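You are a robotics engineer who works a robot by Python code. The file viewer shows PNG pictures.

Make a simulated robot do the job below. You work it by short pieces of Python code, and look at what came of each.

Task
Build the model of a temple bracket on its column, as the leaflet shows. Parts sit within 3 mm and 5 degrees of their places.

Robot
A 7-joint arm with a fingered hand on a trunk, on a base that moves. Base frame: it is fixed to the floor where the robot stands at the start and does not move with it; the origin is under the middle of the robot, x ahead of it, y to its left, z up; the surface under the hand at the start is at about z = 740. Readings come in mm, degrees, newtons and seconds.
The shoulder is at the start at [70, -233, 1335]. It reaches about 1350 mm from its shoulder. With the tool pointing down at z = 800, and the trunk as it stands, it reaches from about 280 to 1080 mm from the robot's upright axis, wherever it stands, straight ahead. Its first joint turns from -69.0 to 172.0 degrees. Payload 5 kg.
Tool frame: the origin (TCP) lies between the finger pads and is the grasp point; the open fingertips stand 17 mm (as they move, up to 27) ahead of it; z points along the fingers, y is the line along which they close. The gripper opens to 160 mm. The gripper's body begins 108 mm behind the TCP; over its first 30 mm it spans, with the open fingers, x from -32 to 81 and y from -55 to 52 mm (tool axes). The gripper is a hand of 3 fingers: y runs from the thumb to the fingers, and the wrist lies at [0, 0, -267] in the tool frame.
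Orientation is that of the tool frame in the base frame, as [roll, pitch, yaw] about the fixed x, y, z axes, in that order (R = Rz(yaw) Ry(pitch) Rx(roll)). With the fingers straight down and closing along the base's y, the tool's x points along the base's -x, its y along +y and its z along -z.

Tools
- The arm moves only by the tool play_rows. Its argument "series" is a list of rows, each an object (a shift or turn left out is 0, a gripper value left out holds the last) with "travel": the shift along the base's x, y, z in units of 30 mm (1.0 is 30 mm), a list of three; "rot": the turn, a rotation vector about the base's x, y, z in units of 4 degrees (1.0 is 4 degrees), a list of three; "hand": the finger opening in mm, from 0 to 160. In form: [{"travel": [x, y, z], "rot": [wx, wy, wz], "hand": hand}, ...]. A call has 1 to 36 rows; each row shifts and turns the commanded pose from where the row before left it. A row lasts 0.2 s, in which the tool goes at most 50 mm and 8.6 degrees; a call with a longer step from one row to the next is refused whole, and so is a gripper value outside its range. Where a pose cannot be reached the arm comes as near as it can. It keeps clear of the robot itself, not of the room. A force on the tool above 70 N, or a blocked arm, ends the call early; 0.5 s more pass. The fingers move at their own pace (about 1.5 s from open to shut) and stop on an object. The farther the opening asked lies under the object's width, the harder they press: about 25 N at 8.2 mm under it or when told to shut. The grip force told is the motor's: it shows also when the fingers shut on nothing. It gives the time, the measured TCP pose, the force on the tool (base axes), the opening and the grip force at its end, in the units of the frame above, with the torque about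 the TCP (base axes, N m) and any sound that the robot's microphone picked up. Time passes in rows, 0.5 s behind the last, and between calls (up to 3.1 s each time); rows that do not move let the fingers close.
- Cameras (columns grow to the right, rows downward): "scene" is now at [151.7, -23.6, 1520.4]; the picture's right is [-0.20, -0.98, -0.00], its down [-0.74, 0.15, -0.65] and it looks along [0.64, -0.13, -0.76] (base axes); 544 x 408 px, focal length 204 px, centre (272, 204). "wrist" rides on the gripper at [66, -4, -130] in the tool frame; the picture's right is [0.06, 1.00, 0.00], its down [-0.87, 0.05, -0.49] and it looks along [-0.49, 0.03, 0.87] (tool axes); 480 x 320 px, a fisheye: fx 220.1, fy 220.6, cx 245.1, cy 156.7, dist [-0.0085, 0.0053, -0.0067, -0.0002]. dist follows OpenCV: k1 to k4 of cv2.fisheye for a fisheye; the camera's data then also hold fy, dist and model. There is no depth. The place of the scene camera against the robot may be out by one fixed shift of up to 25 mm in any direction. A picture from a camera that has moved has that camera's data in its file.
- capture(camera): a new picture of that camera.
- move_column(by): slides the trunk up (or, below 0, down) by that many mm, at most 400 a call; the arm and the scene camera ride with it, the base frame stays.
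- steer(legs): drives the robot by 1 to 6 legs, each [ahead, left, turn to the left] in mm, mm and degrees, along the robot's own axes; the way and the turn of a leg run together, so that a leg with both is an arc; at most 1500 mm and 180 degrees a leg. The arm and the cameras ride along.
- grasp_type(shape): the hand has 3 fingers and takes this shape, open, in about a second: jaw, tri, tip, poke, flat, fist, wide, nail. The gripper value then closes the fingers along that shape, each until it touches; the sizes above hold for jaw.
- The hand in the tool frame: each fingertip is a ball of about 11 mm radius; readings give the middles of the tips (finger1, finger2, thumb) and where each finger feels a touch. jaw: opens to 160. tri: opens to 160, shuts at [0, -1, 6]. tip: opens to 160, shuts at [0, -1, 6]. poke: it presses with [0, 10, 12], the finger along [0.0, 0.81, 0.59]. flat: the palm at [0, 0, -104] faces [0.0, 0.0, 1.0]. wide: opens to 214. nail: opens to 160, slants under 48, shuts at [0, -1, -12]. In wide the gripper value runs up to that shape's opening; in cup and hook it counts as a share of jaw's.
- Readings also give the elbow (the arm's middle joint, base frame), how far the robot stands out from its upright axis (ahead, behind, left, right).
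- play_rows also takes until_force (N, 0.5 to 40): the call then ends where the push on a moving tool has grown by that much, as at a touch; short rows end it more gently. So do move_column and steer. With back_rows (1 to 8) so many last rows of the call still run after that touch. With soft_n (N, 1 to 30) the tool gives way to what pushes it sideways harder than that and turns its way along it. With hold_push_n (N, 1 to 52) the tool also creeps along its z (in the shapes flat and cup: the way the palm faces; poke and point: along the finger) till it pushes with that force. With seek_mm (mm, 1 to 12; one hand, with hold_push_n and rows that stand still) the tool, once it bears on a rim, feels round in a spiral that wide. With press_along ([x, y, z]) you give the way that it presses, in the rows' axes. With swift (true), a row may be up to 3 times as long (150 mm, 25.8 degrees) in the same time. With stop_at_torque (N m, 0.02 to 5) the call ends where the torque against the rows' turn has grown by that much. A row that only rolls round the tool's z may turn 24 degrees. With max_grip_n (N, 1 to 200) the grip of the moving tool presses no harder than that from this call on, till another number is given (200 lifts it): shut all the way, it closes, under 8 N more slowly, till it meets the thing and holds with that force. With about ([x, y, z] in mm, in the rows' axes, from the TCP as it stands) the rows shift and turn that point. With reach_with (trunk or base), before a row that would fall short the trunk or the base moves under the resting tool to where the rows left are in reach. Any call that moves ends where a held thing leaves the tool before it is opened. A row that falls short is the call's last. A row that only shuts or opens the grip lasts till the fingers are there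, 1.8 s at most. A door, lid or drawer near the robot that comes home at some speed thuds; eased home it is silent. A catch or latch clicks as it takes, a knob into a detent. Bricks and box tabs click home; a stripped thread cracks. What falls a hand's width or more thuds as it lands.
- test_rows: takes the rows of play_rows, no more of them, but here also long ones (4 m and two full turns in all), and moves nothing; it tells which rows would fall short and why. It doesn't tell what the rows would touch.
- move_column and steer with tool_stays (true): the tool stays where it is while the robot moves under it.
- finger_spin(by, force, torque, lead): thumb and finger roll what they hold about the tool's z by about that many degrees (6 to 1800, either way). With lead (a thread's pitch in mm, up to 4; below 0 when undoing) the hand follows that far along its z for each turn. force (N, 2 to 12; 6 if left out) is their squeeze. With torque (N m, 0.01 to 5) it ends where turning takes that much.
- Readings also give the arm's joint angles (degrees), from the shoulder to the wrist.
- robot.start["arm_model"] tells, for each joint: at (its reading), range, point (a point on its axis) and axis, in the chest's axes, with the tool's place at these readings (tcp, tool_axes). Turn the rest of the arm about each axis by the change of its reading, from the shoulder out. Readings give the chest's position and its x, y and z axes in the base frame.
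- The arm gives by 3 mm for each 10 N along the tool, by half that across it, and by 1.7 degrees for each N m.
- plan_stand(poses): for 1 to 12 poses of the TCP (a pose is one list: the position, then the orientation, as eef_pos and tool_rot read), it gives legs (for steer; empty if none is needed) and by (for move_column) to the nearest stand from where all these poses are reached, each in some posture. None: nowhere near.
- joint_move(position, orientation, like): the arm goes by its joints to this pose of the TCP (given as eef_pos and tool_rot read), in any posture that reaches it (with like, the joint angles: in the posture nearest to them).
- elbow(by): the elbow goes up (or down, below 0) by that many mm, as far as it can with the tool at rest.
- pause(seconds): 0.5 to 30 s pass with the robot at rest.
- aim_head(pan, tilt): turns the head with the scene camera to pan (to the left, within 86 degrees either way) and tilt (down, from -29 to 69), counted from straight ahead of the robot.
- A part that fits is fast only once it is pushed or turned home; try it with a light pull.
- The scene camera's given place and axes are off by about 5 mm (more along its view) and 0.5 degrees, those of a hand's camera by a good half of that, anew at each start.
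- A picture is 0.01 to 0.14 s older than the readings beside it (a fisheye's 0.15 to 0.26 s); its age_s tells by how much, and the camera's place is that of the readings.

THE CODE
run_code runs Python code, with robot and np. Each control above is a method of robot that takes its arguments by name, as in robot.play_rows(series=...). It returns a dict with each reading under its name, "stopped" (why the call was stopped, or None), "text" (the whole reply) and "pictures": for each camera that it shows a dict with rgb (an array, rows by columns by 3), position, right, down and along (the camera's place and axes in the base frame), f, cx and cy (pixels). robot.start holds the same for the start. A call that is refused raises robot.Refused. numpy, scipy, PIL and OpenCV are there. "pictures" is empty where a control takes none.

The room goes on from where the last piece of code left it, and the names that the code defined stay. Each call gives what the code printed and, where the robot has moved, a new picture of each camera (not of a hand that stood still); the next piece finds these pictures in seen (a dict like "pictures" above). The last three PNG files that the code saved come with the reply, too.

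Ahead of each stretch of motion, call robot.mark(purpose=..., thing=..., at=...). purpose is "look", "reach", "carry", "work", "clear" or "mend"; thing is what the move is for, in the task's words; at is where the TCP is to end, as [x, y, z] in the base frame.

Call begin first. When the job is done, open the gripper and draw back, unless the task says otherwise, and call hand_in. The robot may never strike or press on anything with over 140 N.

Request:
begin()

```text
The code runs in /workdir/runs/start0.
time: 0.0
eef_pos: [693.1, -38.1, 1087.2]
tool_rot: [-179.9, 0.0, -180.0]
wrist_force: [0.4, 0.3, -0.4]
moment: [0.01, 0.03, 0.03]
width: 159.7
finger_force: 0.0
shape: jaw
fingertips: [[15.3, 89.1, 6.9], [-15.2, 89.8, 6.9], [0.8, -91.8, 5.3]]
joint angles: [114.2, 24.8, -108.1, 110.9, -75.2, 17.5, 85.0]
elbow: [553.6, -434.6, 1539.9]
trunk travel left (down, up): [-725.0, 215.0]
robot x, y, heading: [-0.2, -0.7, -0.1]
stands out: [744.0, 280.0, 280.0, 526.0]
chest position: [6.2, -2.2, 1334.7]
chest axes: [[1.0, 0.0, -0.0047], [0.0, 1.0, 0.0028], [0.0047, -0.0028, 1.0]]
head pan, tilt: [-11.5, 49.1]
at 0 s; pictures: scene, wrist
```

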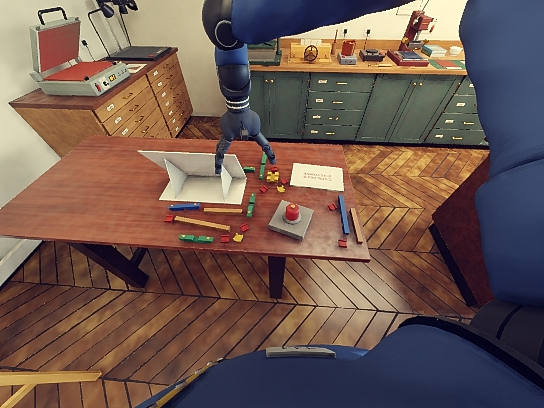

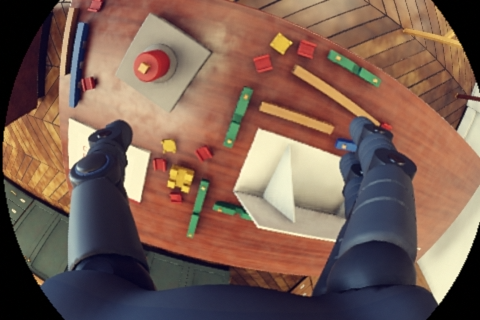

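```python
from PIL import Image
import numpy as np, cv2
print(robot.start.keys())
print(robot.start['text'])
for k,v in robot.start['pictures'].items():
    print(k,{a:(b if a!='rgb' else b.shape) for a,b in v.items()})
s=robot.start['pictures']['scene']['rgb']
w=robot.start['pictures']['wrist']['rgb']
Image.fromarray(s[120:280,120:390]).resize((1620,960),Image.LANCZOS).save('s.png')
Image.fromarray(w).resize((1440,960),Image.LANCZOS).save('w.png')
print(robot.start['arm_model'])
```

```text
dict_keys(['stopped', 'text', 'time', 'eef_pos', 'tool_rot', 'wrist_force', 'moment', 'width', 'finger_force', 'shape', 'fingertips', 'joint angles', 'elbow', 'trunk travel left (down, up)', 'robot x, y, heading', 'stands out', 'chest position', 'chest axes', 'head pan, tilt', 'pictures', 'arm_model'])
time: 0.0
eef_pos: [693.1, -38.1, 1087.2]
tool_rot: [-179.9, 0.0, -180.0]
wrist_force: [0.4, 0.3, -0.4]
moment: [0.01, 0.03, 0.03]
width: 159.7
finger_force: 0.0
shape: jaw
fingertips: [[15.3, 89.1, 6.9], [-15.2, 89.8, 6.9], [0.8, -91.8, 5.3]]
joint angles: [114.2, 24.8, -108.1, 110.9, -75.2, 17.5, 85.0]
elbow: [553.6, -434.6, 1539.9]
trunk travel left (down, up): [-725.0, 215.0]
robot x, y, heading: [-0.2, -0.7, -0.1]
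stands out: [744.0, 280.0, 280.0, 526.0]
chest position: [6.2, -2.2, 1334.7]
chest axes: [[1.0, 0.0, -0.0047], [0.0, 1.0, 0.0028], [0.0047, -0.0028, 1.0]]
head pan, tilt: [-11.5, 49.1]
scene {'position': array([ 151.7,  -23.6, 1520.4]), 'right': array([-0.1996, -0.9799, -0.0018]), 'down': array([-0.7443,  0.1528, -0.6502]), 'along': array([ 0.6374, -0.1284, -0.7598]), 'f': 204.1, 'cx': 272.0, 'cy': 204.0, 'age_s': 0.025, 'rgb': (408, 544, 3)}
wrist {'position': array([ 626.9,  -44.7, 1217.5]), 'right': array([-0.0625,  0.9981,  0.0014]), 'down': array([0.8692, 0.0537, 0.4914]), 'along': array([ 0.4904,  0.032 , -0.8709]), 'f': 220.1, 'cx': 245.1, 'cy': 156.7, 'fy': 220.6, 'dist': array([-0.0085,  0.0053, -0.0067, -0.0002]), 'model': 'fisheye', 'age_s': 0.236, 'rgb': (320, 480, 3)}
{'at': [114.15, 24.75, -108.05, 110.91, -75.22, 17.48, 85.0], 'range': [[-66.0, 170.0], [-23.0, 147.0], [-147.0, 147.0], [2.0, 144.0], [-84.0, 84.0], [-115.0, 115.0], [-172.0, 172.0]], 'point': [[63.7, -141.5, 1.3], [63.7, -229.4, 1.5], [203.0, -299.8, 65.0], [546.6, -431.4, 208.5], [651.5, -29.3, 115.6], [680.5, -32.2, 25.9], [680.9, -32.5, -29.1]], 'axis': [[0.0, -1.0, 0.0028], [0.4134, -0.0026, -0.9105], [0.8269, -0.4176, 0.3766], [-0.2749, 0.284, 0.9185], [0.9475, -0.0821, 0.309], [0.0876, 0.9961, -0.0041], [0.0086, -0.0049, -1.0]], 'slides': [False, False, False, False, False, False, False], 'tcp': [682.8, -33.6, -240.8], 'tool_axes': [[-1.0, 0.0004, -0.0086], [0.0004, 1.0, -0.0049], [0.0086, -0.0049, -1.0]]}
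at 0 s; pictures: s.png, w.png
```

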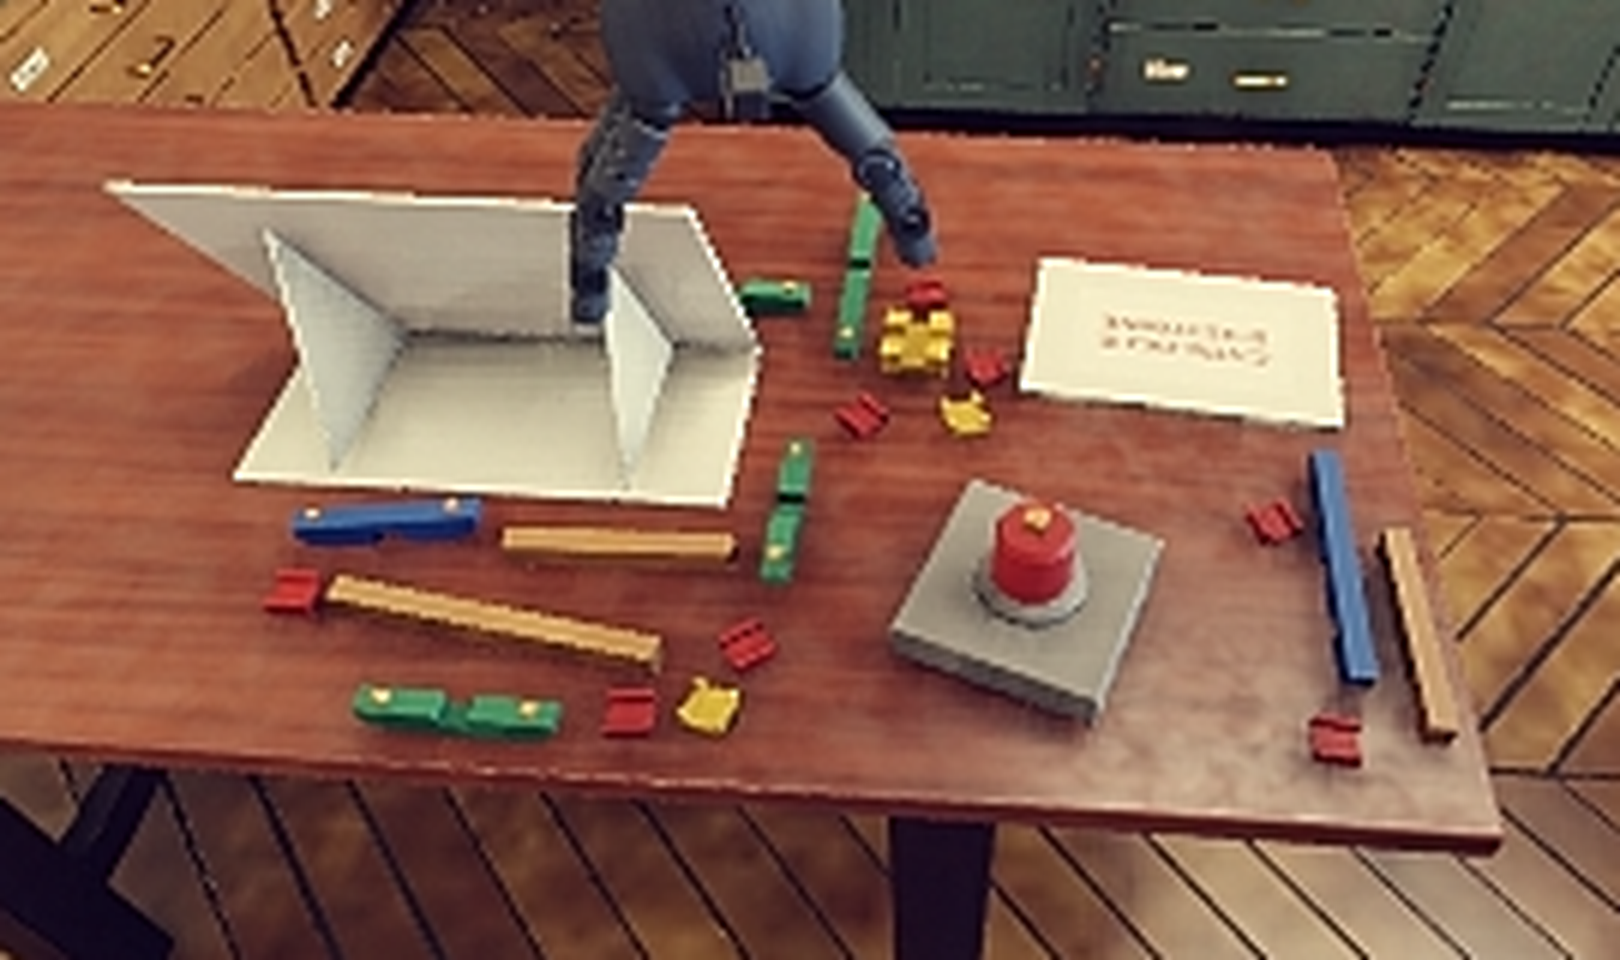

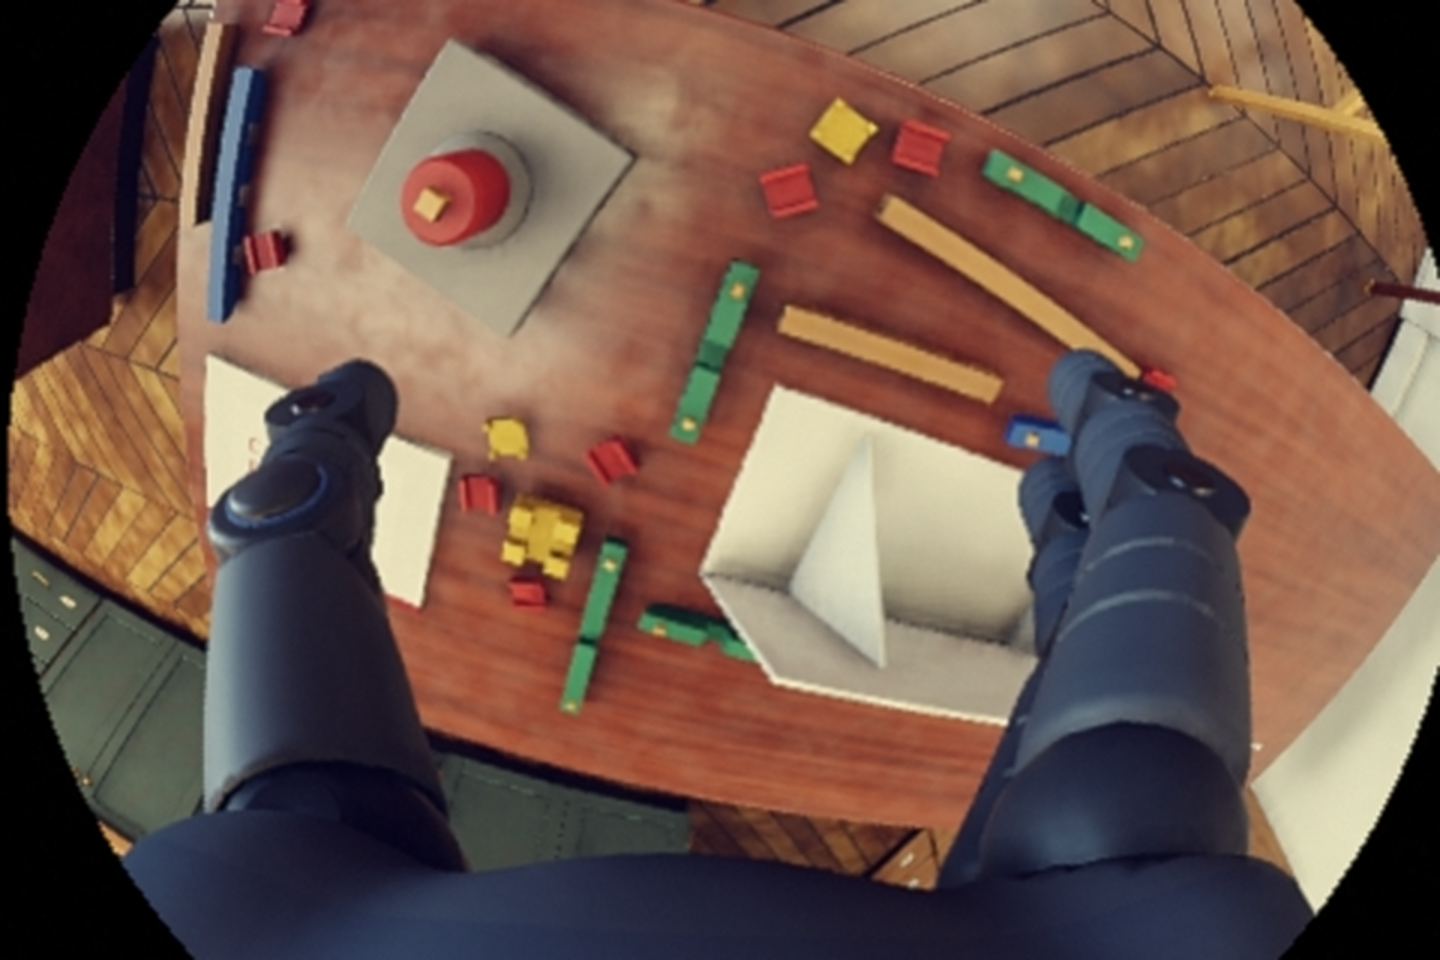

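```python
from scipy.spatial.transform import Rotation as Rot
from PIL import ImageDraw
def proj(c,P):
    P=np.asarray(P,float); d=P-c['position']
    x=d@c['right']; y=d@c['down']; z=d@c['along']
    if c.get('model')=='fisheye':
        r=np.hypot(x,y); th=np.arctan2(r,z); k=c['dist']
        td=th*(1+k[0]*th**2+k[1]*th**4+k[2]*th**6+k[3]*th**8)
        s=td/np.maximum(r,1e-9)
        return np.stack([c['cx']+c['f']*x*s,c['cy']+c['fy']*y*s],-1)
    z=np.where(z>1e-3,z,1e-3)
    return np.stack([c['cx']+c['f']*x/z,c['cy']+c['f']*y/z],-1)
def ray(c,uv):
    uv=np.asarray(uv,float)
    if c.get('model')=='fisheye':
        a=(uv[...,0]-c['cx'])/c['f']; b=(uv[...,1]-c['cy'])/c['fy']
        td=np.hypot(a,b); th=td.copy(); k=c['dist']
        for _ in range(12):
            th=td/(1+k[0]*th**2+k[1]*th**4+k[2]*th**6+k[3]*th**8)
        s=np.sin(th)/np.maximum(td,1e-9)
        v=np.stack([a*s,b*s,np.cos(th)],-1)
    else:
        v=np.stack([(uv[...,0]-c['cx'])/c['f'],(uv[...,1]-c['cy'])/c['f'],np.ones(uv.shape[:-1])],-1)
    d=v@np.stack([c['right'],c['down'],c['along']])
    return d/np.linalg.norm(d,axis=-1,keepdims=True)
def hit(c,uv,z):
    d=ray(c,uv); t=(z-c['position'][2])/d[...,2]
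    return c['position']+d*np.asarray(t)[...,None]
def ortho(c,z,x0,x1,y0,y1,s=2,grid=50,name=None):
    # image: up = +x, left = +y
    xs=x1-(np.arange(int((x1-x0)*s))+.5)/s; ys=y1-(np.arange(int((y1-y0)*s))+.5)/s
    X,Y=np.meshgrid(xs,ys,indexing='ij')
    uv=proj(c,np.stack([X,Y,np.full_like(X,z)],-1)).astype(np.float32)
    im=cv2.remap(c['rgb'],uv[...,0],uv[...,1],cv2.INTER_CUBIC)
    I=Image.fromarray(im)
    if grid:
        D=ImageDraw.Draw(I,'RGBA')
        for x in np.arange(np.ceil(x0/grid)*grid,x1,grid):
            D.line([(0,(x1-x)*s),(I.width,(x1-x)*s)],fill=(255,255,255,70)); D.text((2,(x1-x)*s),str(int(x)),fill=(0,255,255,255))
        for y in np.arange(np.ceil(y0/grid)*grid,y1,grid):
            D.line([((y1-y)*s,0),((y1-y)*s,I.height)],fill=(255,255,255,70)); D.text(((y1-y)*s+2,2),str(int(y)),fill=(0,255,255,255))
    if name: I.save(name)
    return I
S0=robot.start['pictures']['scene']; W0=robot.start['pictures']['wrist']
ortho(S0,745,450,1250,-550,550,1.4,name='s.png'); ortho(W0,745,450,1250,-550,550,1.4,name='w.png')
```

```text
at 0 s; pictures: s.png, w.png
```

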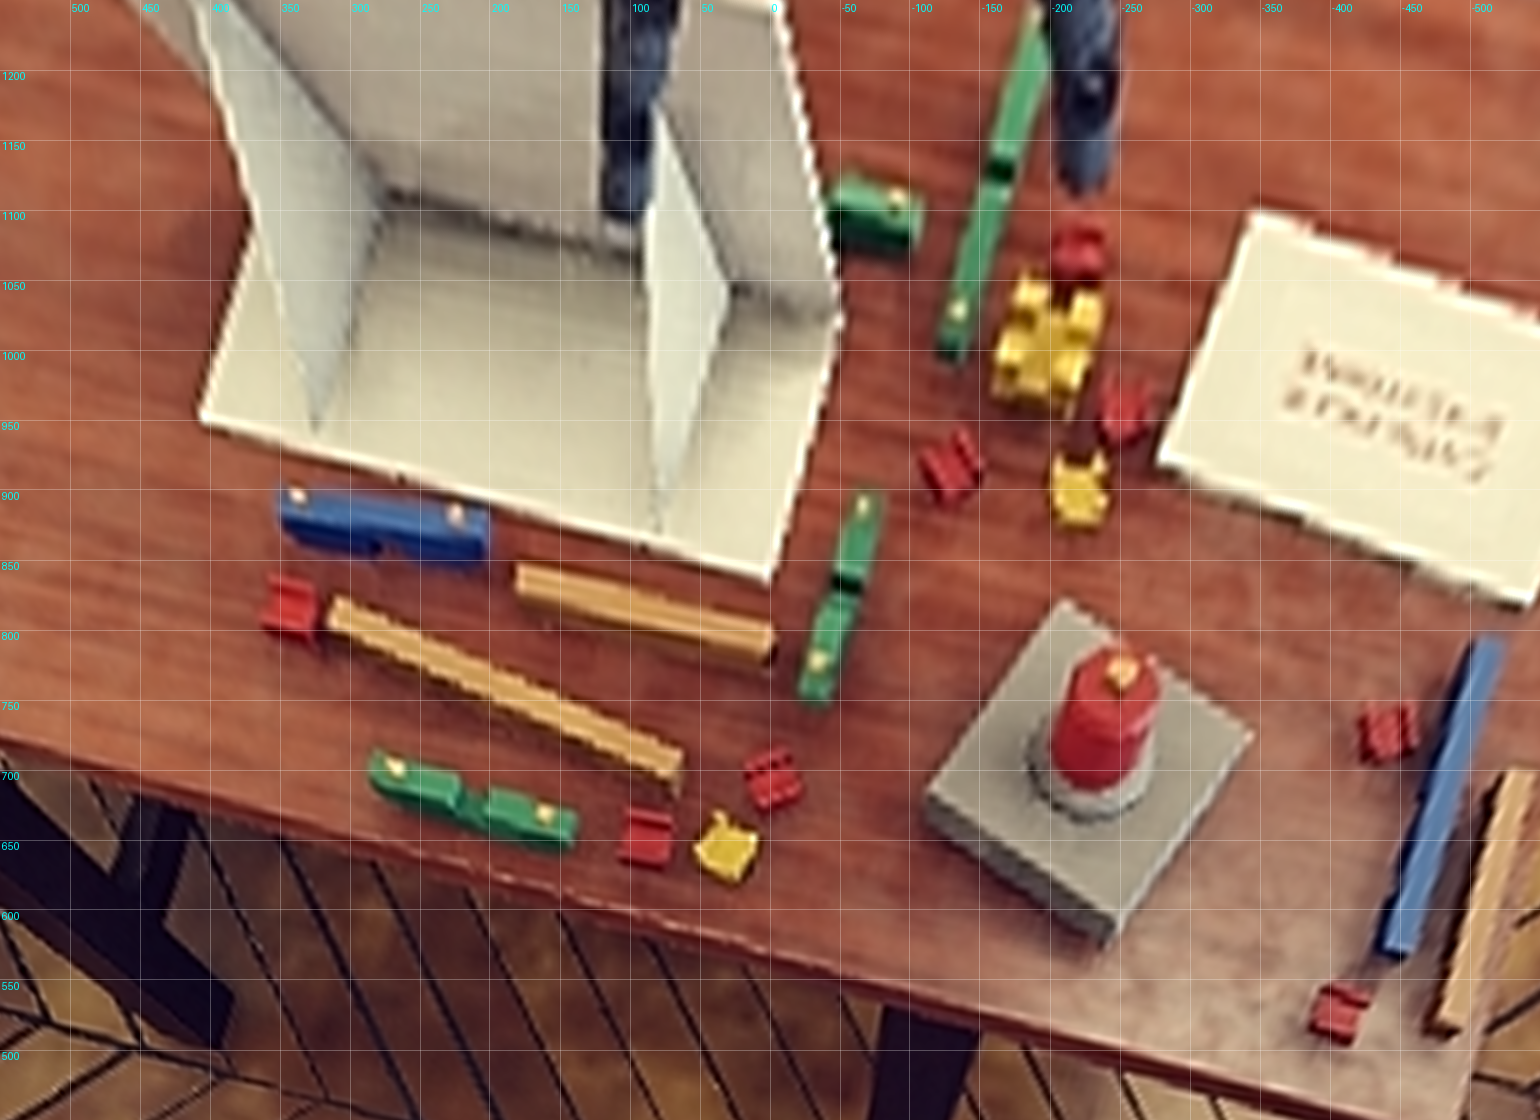

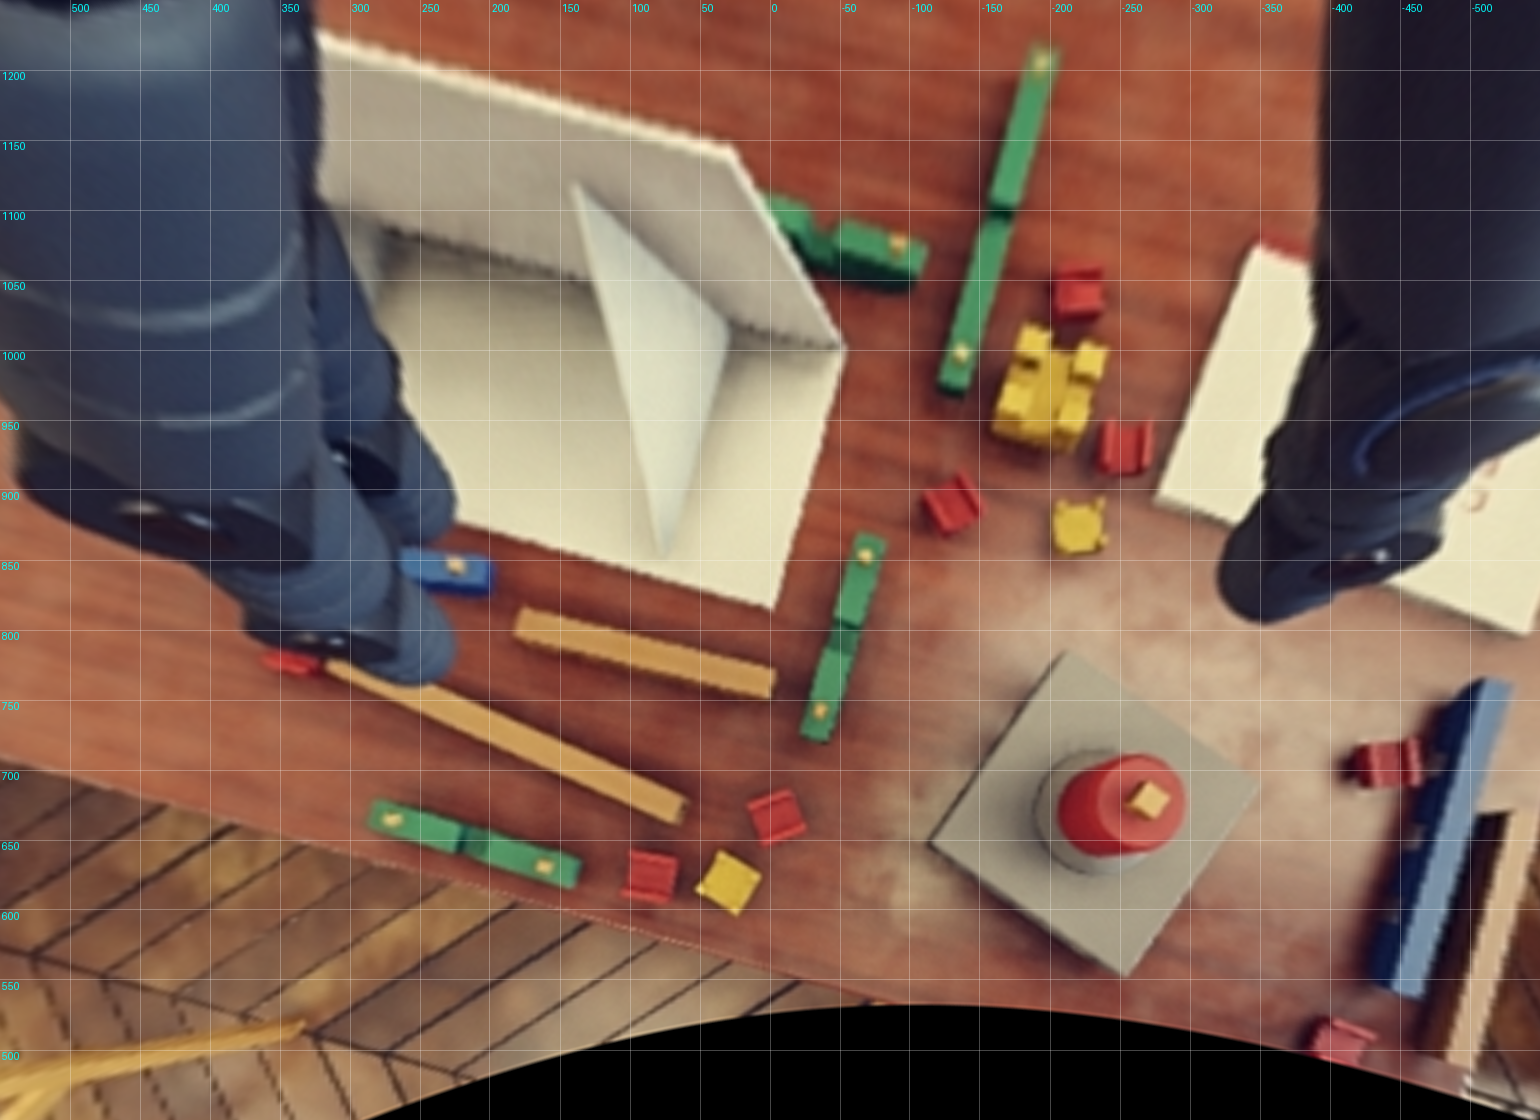

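```python
import time
def tri(obs):
    A=np.zeros((3,3)); b=np.zeros(3)
    for c,uv in obs:
        d=ray(c,uv); M=np.eye(3)-np.outer(d,d); A+=M; b+=M@c['position']
    P=np.linalg.solve(A,b)
    return P,[np.round(proj(c,P)-np.asarray(uv),2).tolist() for c,uv in obs]
def sp(x,y): return np.array([120+x/6-.5,120+y/6-.5])
def wp(x,y): return np.array([x/3-.5,y/3-.5])
pairs={'board top r':((692,208),(773,683)),'board bot r':((760,348),(702,573)),'foot r':((726,505),(776,385)),'tenon':((1038,516),(431,205)),'baseL':((892,628),(635,157)),'baseF':((975,480),(511,335)),'baseR':((1164,543),(348,222)),'baseN':((1097,700),(451,39)),'pegG':((796,448),(688,425)),'pegG2':((380,694),(1126,241)),'pegfar':((846,333),(609,565))}
for k,(a,b) in pairs.items():
    print(k,tri([(S0,sp(*a)),(W0,wp(*b))]))
print('board top l',hit(S0,sp(105,185),990))
for uv in [(277,297),(140,288),(470,307),(430,228),(250,140),(345,143),(480,147)]:
    print(uv,hit(S0,uv,0).round())
for uv in [(370,258),(342,145),(85,136),(0,236)]:
    print('table',uv,hit(S0,uv,740).round())
```

```text
board top r (array([ 801.88598265,  -17.36251448, 1060.87693514]), [[1.03, 0.55], [3.22, 2.32]])
board bot r (array([945.19920844, -50.03894787, 814.74735313]), [[0.22, -0.02], [0.5, 0.06]])
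foot r (array([798.46840121,  -3.76126478, 787.04446857]), [[0.43, 0.01], [0.95, 0.22]])
tenon (array([ 664.98642572, -210.65597902,  876.75859659]), [[-0.58, 0.41], [-1.65, 0.6]])
baseL (array([ 644.70553253, -105.49889653,  804.57374433]), [[-0.13, 0.03], [-0.28, 0.02]])
baseF (array([ 762.34720057, -190.54111559,  811.08011712]), [[-0.76, 0.46], [-1.94, 0.58]])
baseR (array([ 681.47257753, -318.63977647,  798.22601519]), [[-0.72, 0.66], [-1.81, 0.92]])
baseN (array([ 560.94133124, -230.91367955,  799.55992678]), [[-0.33, 0.19], [-0.78, 0.21]])
pegG (array([816.51014298, -63.6239728 , 821.41735005]), [[0.23, -0.04], [0.57, 0.03]])
pegG2 (array([662.07152505, 242.4229423 , 796.64316737]), [[1.5, 0.71], [2.46, 1.79]])
pegfar (array([ 929.0787461 , -120.89847422,  832.53276122]), [[-0.1, 0.04], [-0.22, 0.06]])
board top l [1022.81605871  409.25191789  990.        ]
(277, 297) [ 574. -143.    0.]
(140, 288) [833. 818.   0.]
(470, 307) [  247. -1422.     0.]
(430, 228) [  869. -1601.     0.]
(250, 140) [2593. -217.    0.]
(345, 143) [ 2269. -1432.     0.]
(480, 147) [ 1834. -3090.     0.]
table (370, 258) [ 440. -491.  740.]
table (342, 145) [1221. -717.  740.]
table (85, 136) [1691. 1012.  740.]
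table (0, 236) [ 866. 1067.  740.]
at 0 s; pictures: none, as the robot has not moved
```

```python
def Rof(r): return Rot.from_euler('xyz',r['tool_rot'],degrees=True).as_matrix()
def tips(r): return np.array(r['eef_pos'])+np.array(r['fingertips'])@Rof(r).T
def zoom(c,u0,v0,u1,v1,s,pts=None,name=None,segs=None,rad=3):
    I=Image.fromarray(c['rgb'][v0:v1,u0:u1]).resize(((u1-u0)*s,(v1-v0)*s),Image.BICUBIC)
    D=ImageDraw.Draw(I)
    f=lambda p:((p[0]-u0+.5)*s,(p[1]-v0+.5)*s)
    if pts is not None:
        for p in np.atleast_2d(pts):
            x,y=f(p); D.ellipse([x-rad,y-rad,x+rad,y+rad],outline=(0,255,255))
    if segs is not None:
        for sg in segs: D.line([f(p) for p in sg],fill=(0,255,255))
    if name: I.save(name)
    return I
T=tips(robot.start); print(T,proj(S0,T),proj(W0,T))
zoom(S0,200,120,300,190,12,proj(S0,T),'s.png',rad=40)
zoom(W0,60,80,440,220,4,proj(W0,T),'w.png',rad=55)
```

```text
[[ 677.8          50.98782153 1080.14450175]
 [ 708.3          51.68782046 1080.14328002]
 [ 692.3        -129.90911042 1082.06022922]] [[217.19157581 174.96604472]
 [216.71795784 169.00760836]
 [271.13124195 164.55342062]] [[367.13671706 132.64971544]
 [357.00618783 167.10106513]
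 [125.6770499  137.55795278]]
at 0 s; pictures: s.png, w.png
```

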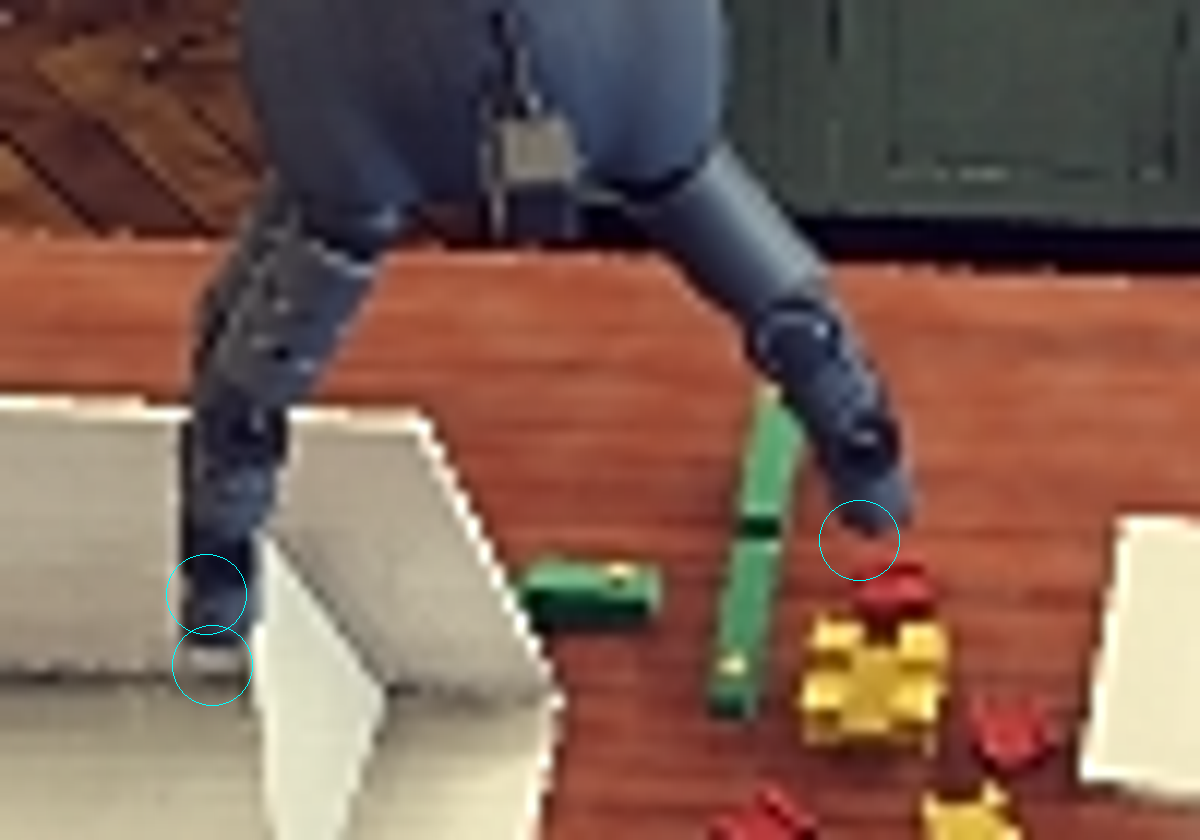

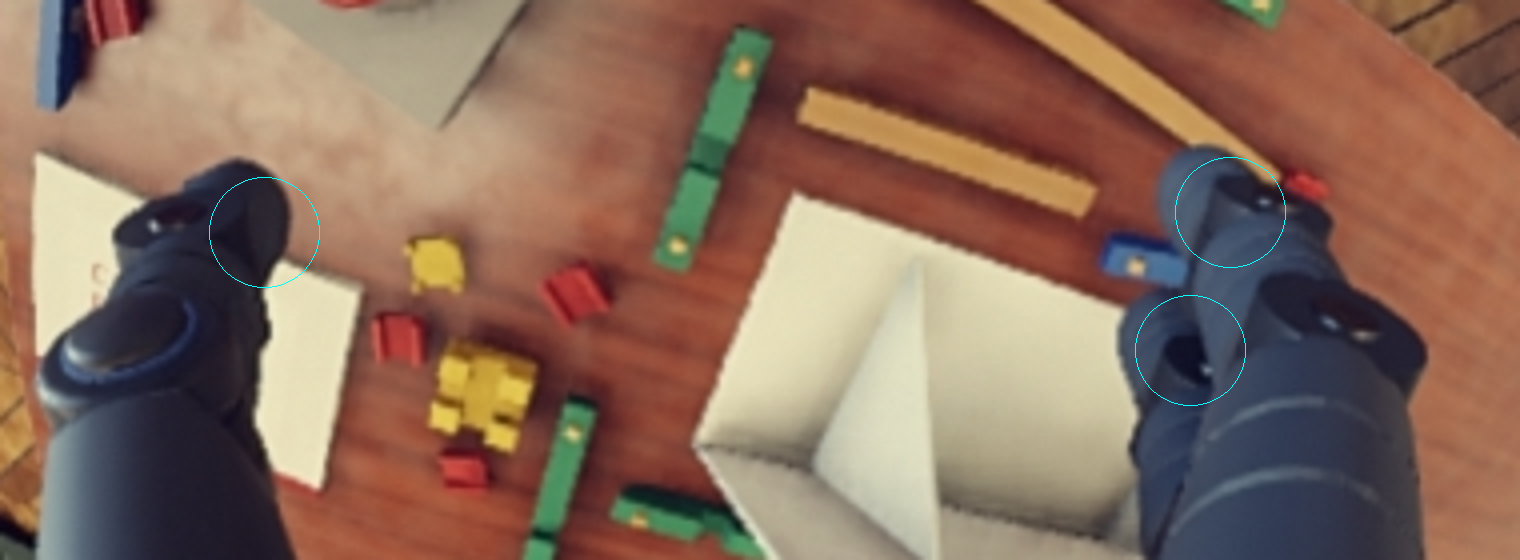

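```python
from scipy.spatial.transform import Slerp
LAST=robot.start
LOG=[]   # wrist pictures with readings
def Rz(a): return Rot.from_euler('z',a,degrees=True).as_matrix()
def Rdown(psi,tilt=0,side=0):
    # tool x points at azimuth psi; tilt>0 leans tool z toward tool -x (the way the camera looks)
    c,s=np.cos(np.radians(psi)),np.sin(np.radians(psi))
    R=np.array([[c,s,0],[s,-c,0],[0,0,-1.]])
    return R@Rot.from_euler('y',-tilt,degrees=True).as_matrix()@Rot.from_euler('x',side,degrees=True).as_matrix()
Rt0=Rof(robot.start); p0=np.array(robot.start['eef_pos'])
CAMp=Rt0.T@(W0['position']-p0); CAMR=Rt0.T@np.stack([W0['right'],W0['down'],W0['along']],1)
print(CAMp,CAMR)
def simcam(p,R):
    c=dict(W0); M=R@CAMR
    c.update(position=np.asarray(p)+R@CAMp,right=M[:,0],down=M[:,1],along=M[:,2]); return c
U=np.array([np.cos(np.radians(-15)),np.sin(np.radians(-15)),0]); V=np.array([-U[1],U[0],0]); Z=np.array([0,0,1.])
def uvz(u,v,z): return u*U+v*V+z*Z
board=np.array([uvz(979,209,745),uvz(979,629,745),uvz(852,629,1017),uvz(852,209,1017)])
def edge(Ps,n=12): return np.concatenate([np.linspace(Ps[i],Ps[(i+1)%len(Ps)],n) for i in range(len(Ps))])
ims=[]
for (u,z,t) in [(1090,960,20),(1080,930,35),(1060,900,45),(1100,950,45)]:
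    c=simcam(uvz(u,419,z),Rdown(-15,t))
    ims.append(np.array(zoom(W0,0,0,480,320,1,segs=[proj(c,edge(board))])))
Image.fromarray(np.vstack([np.hstack(ims[:2]),np.hstack(ims[2:])])).save('w.png')
def eul(R): return Rot.from_matrix(R).as_euler('xyz',degrees=True).tolist()
for (u,z,t) in [(1090,960,20),(1080,930,35),(1060,900,45),(1100,950,45)]:
    print(robot.plan_stand(poses=[uvz(u,419,z).tolist()+eul(Rdown(-15,t))])['text'])
```

```text
[  66.2          -6.82740623 -130.28828237] [[ 0.0625     -0.8692     -0.4904    ]
 [ 0.99809604  0.05284226  0.03351996]
 [-0.00314201 -0.49149298  0.87084282]]
legs: [[375.0, 150.0, 0.0]]
by: 0.0
legs: [[375.0, 225.0, 0.0]]
by: -100.0
legs: [[450.0, 225.0, 0.0]]
by: 0.0
legs: [[450.0, 225.0, 0.0]]
by: 0.0
at 0 s; pictures: scene, wrist, w.png
```

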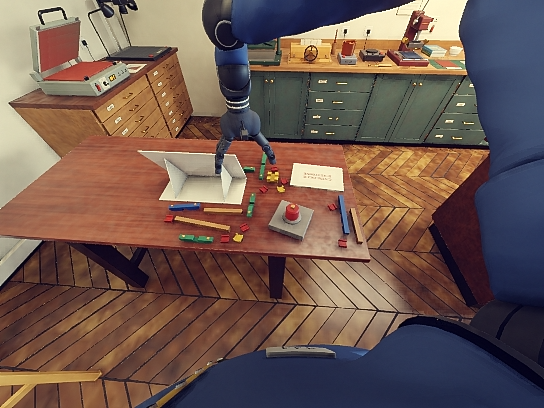

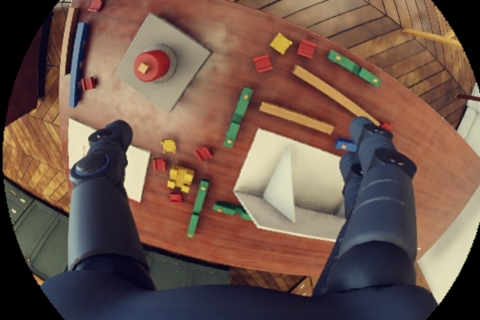

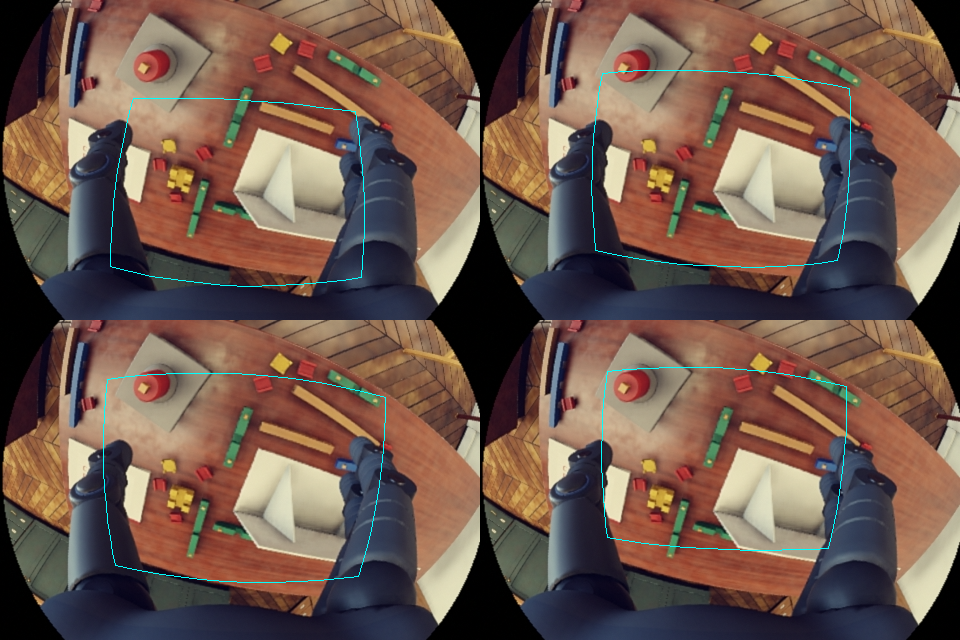

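```python
from scipy.optimize import least_squares
AM=robot.start['arm_model']
q0=np.array(AM['at']); QR=np.array(AM['range']); JP=np.array(AM['point']); JA=np.array(AM['axis']); JA/=np.linalg.norm(JA,axis=1,keepdims=True)
def fk(q):
    R=np.eye(3); t=np.zeros(3); pts=[]
    for i in range(7):
        pts.append(R@JP[i]+t)
        Ri=Rot.from_rotvec(JA[i]*np.radians(q[i]-q0[i])).as_matrix()
        t=R@(JP[i]-Ri@JP[i])+t; R=R@Ri
    return R@np.array(AM['tcp'])+t, R@np.array(AM['tool_axes']).T, np.array(pts)
def ik(p,R,stand,qi,dz=0,margin=4):
    Rb=Rz(stand[2]); cp=np.array([stand[0],stand[1],0])+Rb@np.array([6.2,-2.2,1334.7+dz])
    pl=Rb.T@(np.asarray(p)-cp); Rl=Rb.T@R
    def f(q):
        a,B,_=fk(q)
        return np.r_[a-pl,300*Rot.from_matrix(B@Rl.T).as_rotvec(),0.002*(q-qi)]
    lo=QR[:,0]+margin; hi=QR[:,1]-margin
    s=least_squares(f,np.clip(qi,lo+.1,hi-.1),bounds=(lo,hi))
    return s.x,np.linalg.norm(s.fun[:6]),(fk(s.x)[2]@Rb.T+cp)
qi=q0.copy(); qi[6]=-90
for (su,sv,h) in [(220,100,-15),(220,250,-15),(220,400,-15),(220,250,10)]:
  st=np.r_[uvz(su,sv,0)[:2],h]
  for dz in (0,150):
    for (u,z,t) in [(1060,980,0),(1060,960,10),(1090,960,20),(1080,930,35)]:
        q,e,pts=ik(uvz(u,419,z),Rdown(-15,t),st,qi,dz)
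        print((su,sv,h),dz,(u,z,t),q.round(),round(e,1),pts[3].round())
```

```text
(220, 100, -15) 0 (1060, 980, 0) [ 104.  -19. -121.   54.  -68.   32. -105.] 0.0 [ 793. -128. 1444.]
(220, 100, -15) 0 (1060, 960, 10) [  96.  -19. -112.   42.  -80.   30. -119.] 18.7 [ 802. -128. 1380.]
(220, 100, -15) 0 (1090, 960, 20) [ 104.  -19. -138.   49.  -47.   60.  -97.] 55.4 [ 795. -135. 1439.]
(220, 100, -15) 0 (1080, 930, 35) [ 100.  -19. -143.   44.  -35.   75.  -88.] 79.9 [ 802. -140. 1396.]
(220, 100, -15) 150 (1060, 980, 0) [  82.  -19. -100.   38.  -80.    1. -122.] 0.1 [ 799. -125. 1414.]
(220, 100, -15) 150 (1060, 960, 10) [  83.  -19. -106.   35.  -78.   15. -124.] 27.2 [ 799. -126. 1412.]
(220, 100, -15) 150 (1090, 960, 20) [  91.  -19. -133.   42.  -54.   48. -106.] 66.0 [ 805. -136. 1471.]
(220, 100, -15) 150 (1080, 930, 35) [  89.  -19. -143.   39.  -38.   66.  -94.] 97.6 [ 804. -140. 1446.]
(220, 250, -15) 0 (1060, 980, 0) [ 104.   -2. -116.   73.  -69.   22. -105.] 0.0 [ 826. -150. 1461.]
(220, 250, -15) 0 (1060, 960, 10) [ 103.   -6. -120.   62.  -71.   35. -112.] 0.0 [ 836. -110. 1440.]
(220, 250, -15) 0 (1090, 960, 20) [ 101.  -19. -143.   40.  -71.   66. -125.] 0.0 [ 840.    2. 1407.]
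(220, 250, -15) 0 (1080, 930, 35) [  98.  -17. -143.   41.  -72.   73. -126.] 47.7 [ 845.  -18. 1381.]
(220, 250, -15) 150 (1060, 980, 0) [  95.   -4. -120.   68.  -63.   16. -106.] 0.0 [ 842. -135. 1514.]
(220, 250, -15) 150 (1060, 960, 10) [  93.   -9. -125.   56.  -64.   31. -112.] 0.0 [ 847.  -90. 1491.]
(220, 250, -15) 150 (1090, 960, 20) [  89.  -19. -143.   33.  -67.   59. -124.] 6.9 [ 843.    5. 1446.]
(220, 250, -15) 150 (1080, 930, 35) [  86.  -18. -143.   31.  -69.   66. -127.] 57.5 [ 841.   -8. 1417.]
(220, 400, -15) 0 (1060, 980, 0) [ 105.   13. -116.   84.  -69.   18. -109.] 0.0 [ 821. -138. 1471.]
(220, 400, -15) 0 (1060, 960, 10) [ 103.    9. -119.   74.  -72.   29. -116.] 0.0 [ 840. -104. 1451.]
(220, 400, -15) 0 (1090, 960, 20) [ 105.   -2. -136.   57.  -70.   54. -125.] 0.0 [ 866.   -7. 1454.]
(220, 400, -15) 0 (1080, 930, 35) [  99.   -7. -143.   46.  -80.   68. -139.] 30.8 [ 881.   36. 1394.]
(220, 400, -15) 150 (1060, 980, 0) [  96.   11. -120.   80.  -62.   11. -110.] 0.0 [ 843. -125. 1528.]
(220, 400, -15) 150 (1060, 960, 10) [  94.    6. -123.   69.  -65.   24. -116.] 0.0 [ 858.  -87. 1506.]
(220, 400, -15) 150 (1090, 960, 20) [  94.   -5. -140.   51.  -62.   51. -122.] 0.0 [ 881.   10. 1501.]
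(220, 400, -15) 150 (1080, 930, 35) [  85.  -10. -143.   33.  -80.   63. -143.] 35.8 [ 881.   62. 1414.]
(220, 250, 10) 0 (1060, 980, 0) [ 106.   32. -117.   92.  -71.   13.  -96.] 0.0 [ 904. -213. 1462.]
(220, 250, 10) 0 (1060, 960, 10) [ 104.   30. -118.   84.  -73.   24. -102.] 0.0 [ 915. -194. 1441.]
(220, 250, 10) 0 (1090, 960, 20) [ 102.   24. -122.   68.  -77.   39. -115.] 0.0 [ 930. -141. 1430.]
(220, 250, 10) 0 (1080, 930, 35) [ 100.   13. -143.   53.  -77.   69. -128.] 0.0 [ 945.  -37. 1408.]
(220, 250, 10) 150 (1060, 980, 0) [  96.   30. -120.   88.  -63.    7.  -97.] 0.0 [ 924. -193. 1526.]
(220, 250, 10) 150 (1060, 960, 10) [  94.   28. -120.   79.  -65.   19. -103.] 0.0 [ 931. -173. 1504.]
(220, 250, 10) 150 (1090, 960, 20) [  93.   22. -125.   63.  -68.   36. -114.] 0.0 [ 943. -117. 1491.]
(220, 250, 10) 150 (1080, 930, 35) [  87.    9. -143.   40.  -74.   67. -130.] 0.0 [ 946.   -2. 1430.]
at 0 s; pictures: none, as the robot has not moved
```

```python
def adj(c,dp,dr):
    c=dict(c); M=Rot.from_rotvec(np.radians(dr)).as_matrix()
    c['position']=c['position']+dp
    for k in('right','down','along'): c[k]=M@c[k]
    return c
keys=list(pairs)
P0=np.array([tri([(S0,sp(*pairs[k][0])),(W0,wp(*pairs[k][1]))])[0] for k in keys])
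so=np.array([sp(*pairs[k][0]) for k in keys]); wo=np.array([wp(*pairs[k][1]) for k in keys])
def f(x):
    s=adj(S0,x[:3],x[3:6]); w=adj(W0,x[6:9],x[9:12]); P=x[12:].reshape(-1,3)
    r=[(proj(s,P)-so).ravel()/.5,(proj(w,P)-wo).ravel()/.7,x[:3]/15,x[3:6]/.5,x[6:9]/3,x[9:12]/.3,
       [(P[keys.index('foot r'),2]-744)/3],(proj(s,T[2])-[200+876/12-.5,120+495/12-.5])/1,(proj(s,T[0])-[200+218/12-.5,120+605/12-.5])/1,
       (proj(w,T[2])-[60+238/4,80+212/4])/1.5,(proj(w,T[0])-[60+1212/4,80+197/4])/1.5]
    return np.concatenate(r)
s=least_squares(f,np.r_[np.zeros(12),P0.ravel()])
print(s.x[:12].round(2),s.cost)
for k,P in zip(keys,s.x[12:].reshape(-1,3)): print(k,P.round(),round(P@U),round(P@V))
SC=s.x[:6].copy()
st=np.r_[uvz(220,250,0)[:2],-15]
for p in [(670,-228,850),(670,-228,1000),(500,-410,755),(575,-515,755),(790,345,755),(1095,-162,760),(620,30,755)]:
    q,e,pts=ik(p,Rdown(165),st,q0); print(p,q.round(),round(e,1),pts[3].round())
```

```text
[-5.310e+00  4.870e+00 -1.107e+01 -2.100e-01  1.500e-01  1.600e-01
  2.620e+00  3.900e+00  1.000e-02  1.400e-01 -6.000e-02  1.400e-01] 4.2302432095642954
board top r [ 866.   -7. 1001.] 839 217
board bot r [1008.  -47.  739.] 986 216
foot r [818.   3. 744.] 790 215
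tenon [ 670. -214.  853.] 703 -33
baseL [ 649. -104.  776.] 654 67
baseF [ 776. -194.  776.] 800 14
baseR [ 687. -324.  775.] 747 -135
baseN [ 561. -233.  778.] 602 -80
pegG [842. -61. 774.] 830 159
pegG2 [664. 255. 776.] 575 418
pegfar [ 984. -127.  766.] 984 132
(670, -228, 850) [ 100.   56. -124.  135.  -67.  -14.   75.] 0.0 [ 494. -578. 1377.]
(670, -228, 1000) [ 110.   60. -111.  140.  -80.    5.   79.] 8.9 [ 453. -586. 1431.]
(500, -410, 755) [  93.   89. -130.  130.  -61.  -22.   35.] 0.0 [ 179. -610. 1316.]
(575, -515, 755) [  97.   85. -129.  115.  -61.  -12.   27.] 0.0 [ 218. -616. 1324.]
(790, 345, 755) [  86.  -13. -115.  101.  -67.   -8.  113.] 0.0 [ 845.  -41. 1285.]
(1095, -162, 760) [  92.   18. -125.   75.  -57.   11.   59.] 0.0 [ 771. -340. 1338.]
(620, 30, 755) [  84.   19. -123.  136.  -68.  -29.  113.] 0.0 [ 762. -347. 1263.]
at 0 s; pictures: none, as the robot has not moved
```

```python
tgt=uvz(215,270,0); al=(Rz(7.5)@tgt)/0.997
robot.mark(purpose="look",thing="leaflet",at=(tgt+Rz(-15)@np.array([693,-38,0])+[0,0,1087]).round().tolist())
LOG.append((robot.start,W0))
r=robot.steer(legs=[[float(al[0]),float(al[1]),-15.0]]); LAST=r
print(tgt,r['text'])
print(r['pictures'].keys())
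```

```text
[277.55519483 205.1538784    0.        ] time: 2.7
eef_pos: [937.6, -4.2, 1085.2]
tool_rot: [179.9, -0.2, 165.4]
wrist_force: [0.5, -0.1, -0.6]
moment: [-0.01, 0.03, 0.01]
width: 159.7
finger_force: 0.0
shape: jaw
fingertips: [[15.1, 89.9, 6.1], [-14.9, 89.7, 6.0], [0.8, -91.8, 5.3]]
joint angles: [114.1, 24.7, -108.0, 110.8, -75.2, 17.6, 84.9]
elbow: [702.9, -353.0, 1540.4]
trunk travel left (down, up): [-725.0, 215.0]
robot x, y, heading: [277.4, 206.4, -14.5]
stands out: [745.0, 280.0, 280.0, 525.0]
chest position: [282.8, 201.7, 1335.3]
chest axes: [[0.968, -0.2509, -0.0051], [0.2509, 0.968, 0.0024], [0.0043, -0.0036, 1.0]]
head pan, tilt: [-11.5, 49.1]
dict_keys([])
at 3 s; pictures: scene, wrist
```

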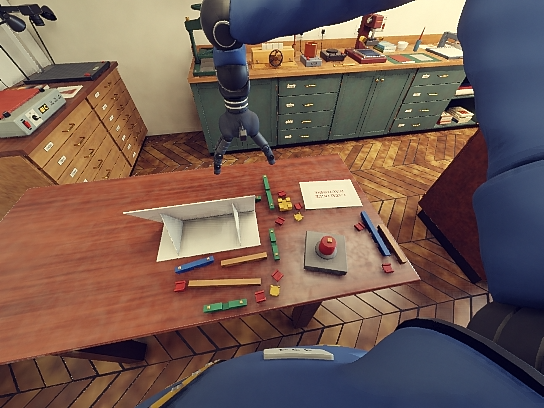

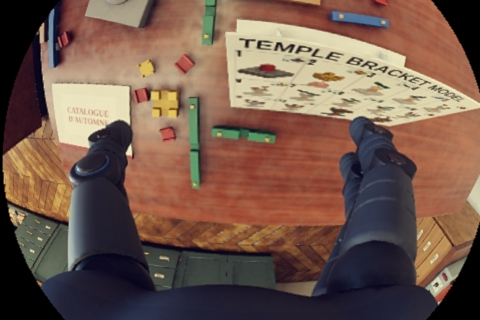

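```python
def snap(n=1):
    cs=[robot.capture(camera='wrist') for _ in range(n)]
    r=cs[-1]; c=dict(r['pictures']['wrist'])
    if n>1: c['rgb']=np.mean([x['pictures']['wrist']['rgb'].astype(float) for x in cs],0).round().astype(np.uint8)
    c['p']=np.array(LAST['eef_pos']); c['R']=Rof(LAST); c['reading']={k:v for k,v in LAST.items() if k!='pictures'}
    return c
PIC={}
W0['p']=p0; W0['R']=Rt0; PIC['start']=W0
PIC['stand']=snap(6); S1=seen['scene']
def rows_for(wps,start=None,v=42,w=7.5,ease=True,sig=1.2,hand0=None):
    """wps: list of (pos,R,hand|None). Smooth rows through them, ending exactly at the last."""
    p,R=start if start else (np.array(LAST['eef_pos']),Rof(LAST))
    h=hand0 if hand0 is not None else HAND[0]
    Ps=[np.array(p,float)];Rs=[R];Hs=[h];ts=[0.]
    for wp_ in wps:
        P,Rr,hh=wp_[:3]; vv=wp_[3] if len(wp_)>3 else v
        P=np.array(P,float); Rr=Rs[-1] if Rr is None else Rr; hh=Hs[-1] if hh is None else hh
        dt=max(np.linalg.norm(P-Ps[-1])/vv,np.degrees(Rot.from_matrix(Rr@Rs[-1].T).magnitude())/w,abs(hh-Hs[-1])/22,1e-3)
        Ps.append(P);Rs.append(Rr);Hs.append(hh);ts.append(ts[-1]+dt)
    Tt=ts[-1]; n=max(1,int(np.ceil(Tt))); ts=np.array(ts)*n/Tt; ts[-1]=n
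    tt=np.arange(n+1.); Ps=np.array(Ps)
    P=np.stack([np.interp(tt,ts,Ps[:,i]) for i in range(3)],1); H=np.interp(tt,ts,Hs)
    Q=Slerp(ts,Rot.from_matrix(np.array(Rs)))(tt)
    d=np.hstack([np.diff(P,axis=0),np.degrees((Q[1:]*Q[:-1].inv()).as_rotvec())])
    if ease and n>1:
        k=np.array([.25,.5,.25]); d=np.stack([np.convolve(d[:,i],k) for i in range(6)],1); H=np.r_[H,H[-1],H[-1]]
    acc=Rot.from_matrix(R)
    for x in d[:-1]: acc=Rot.from_rotvec(np.radians(x[3:]))*acc
    d[-1,3:]=np.degrees((Rot.from_matrix(Rs[-1])*acc.inv()).as_rotvec())
    rows=[]
    for i,x in enumerate(d):
        row={'travel':(x[:3]/30).tolist(),'rot':(x[3:]/4).tolist()}
        if max(Hs)-min(Hs)>1e-6: row['hand']=float(np.clip(H[i+1],0,160))
        rows.append(row)
    return rows,Hs[-1]
HAND=[160.]
def brief(r):
    R=Rof(r)
    print('t',r['time'],'pos',r['eef_pos'],'rot',r['tool_rot'],'psi %.1f'%(np.degrees(np.arctan2(R[1,0],R[0,0]))%360),'F',r['wrist_force'],'M',r['moment'],'w',r['width'],'grip',r['finger_force'],'stopped',r['stopped'])
    print('   q',r['joint angles'],'tips',r['fingertips'])
    ex=[l for l in r['text'].split('\n') if l.split(':')[0] not in ('time','eef_pos','tool_rot','wrist_force','moment','width','finger_force','shape','fingertips','joint angles','elbow','trunk travel left (down, up)','robot x, y, heading','stands out','chest position','chest axes','head pan, tilt')]
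    if ex: print('   ',ex)
def play(rows,**kw):
    global LAST
    r=robot.play_rows(series=rows,**kw); LAST=r
    for x in rows:
        if 'hand' in x: HAND[0]=x['hand']
    brief(r); return r
wps=[(uvz(1030,270,1075),Rdown(230),None),(uvz(1075,370,1020),Rdown(295,5),None),(uvz(1075,428,955),Rdown(345,14),None)]
rows,_=rows_for(wps); print(len(rows)); print(robot.test_rows(series=rows)['text'])
```

```text
27
every row is in reach
fingertips at the last pose, as now bent (base frame): [[1137.0, 45.0, 948.0], [1109.0, 52.0, 955.0], [1171.0, 224.0, 953.0]]
at 3 s; pictures: scene, wrist
```

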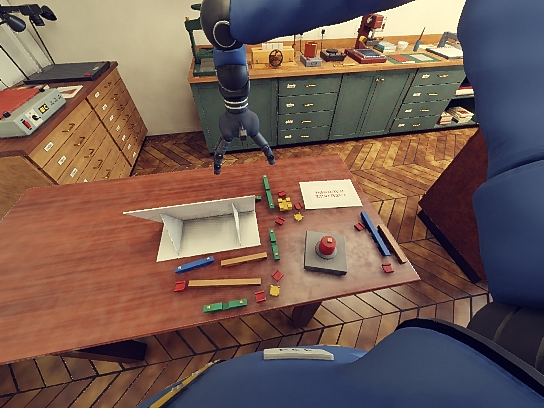

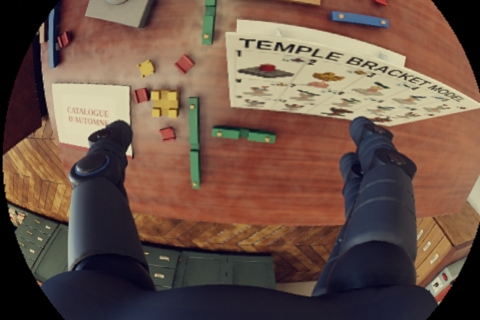

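```python
robot.mark(purpose="look",thing="leaflet",at=wps[-1][0].round().tolist())
r=play(rows,until_force=None) if False else play(rows)
PIC['leaf1']=c=snap(8)
Image.fromarray(c['rgb']).rotate(180).resize((1440,960),Image.LANCZOS).save('w.png')
```

```text
t 8.9 pos [1146.4, 135.4, 957.7] rot [-179.8, 14.2, -14.8] psi 345.2 F [0.3, 0.0, -0.5] M [-0.01, -0.01, -0.01] w 159.8 grip 0.1 stopped None
   q [105.6, -9.1, -131.5, 58.1, -64.6, 48.6, -112.1] tips [[15.1, 89.9, 6.1], [-14.9, 89.7, 6.0], [0.8, -91.8, 5.3]]
    ["joints allow a turn about the tool's z of: [290.0, -70.0]"]
at 9 s; pictures: scene, wrist, w.png
```

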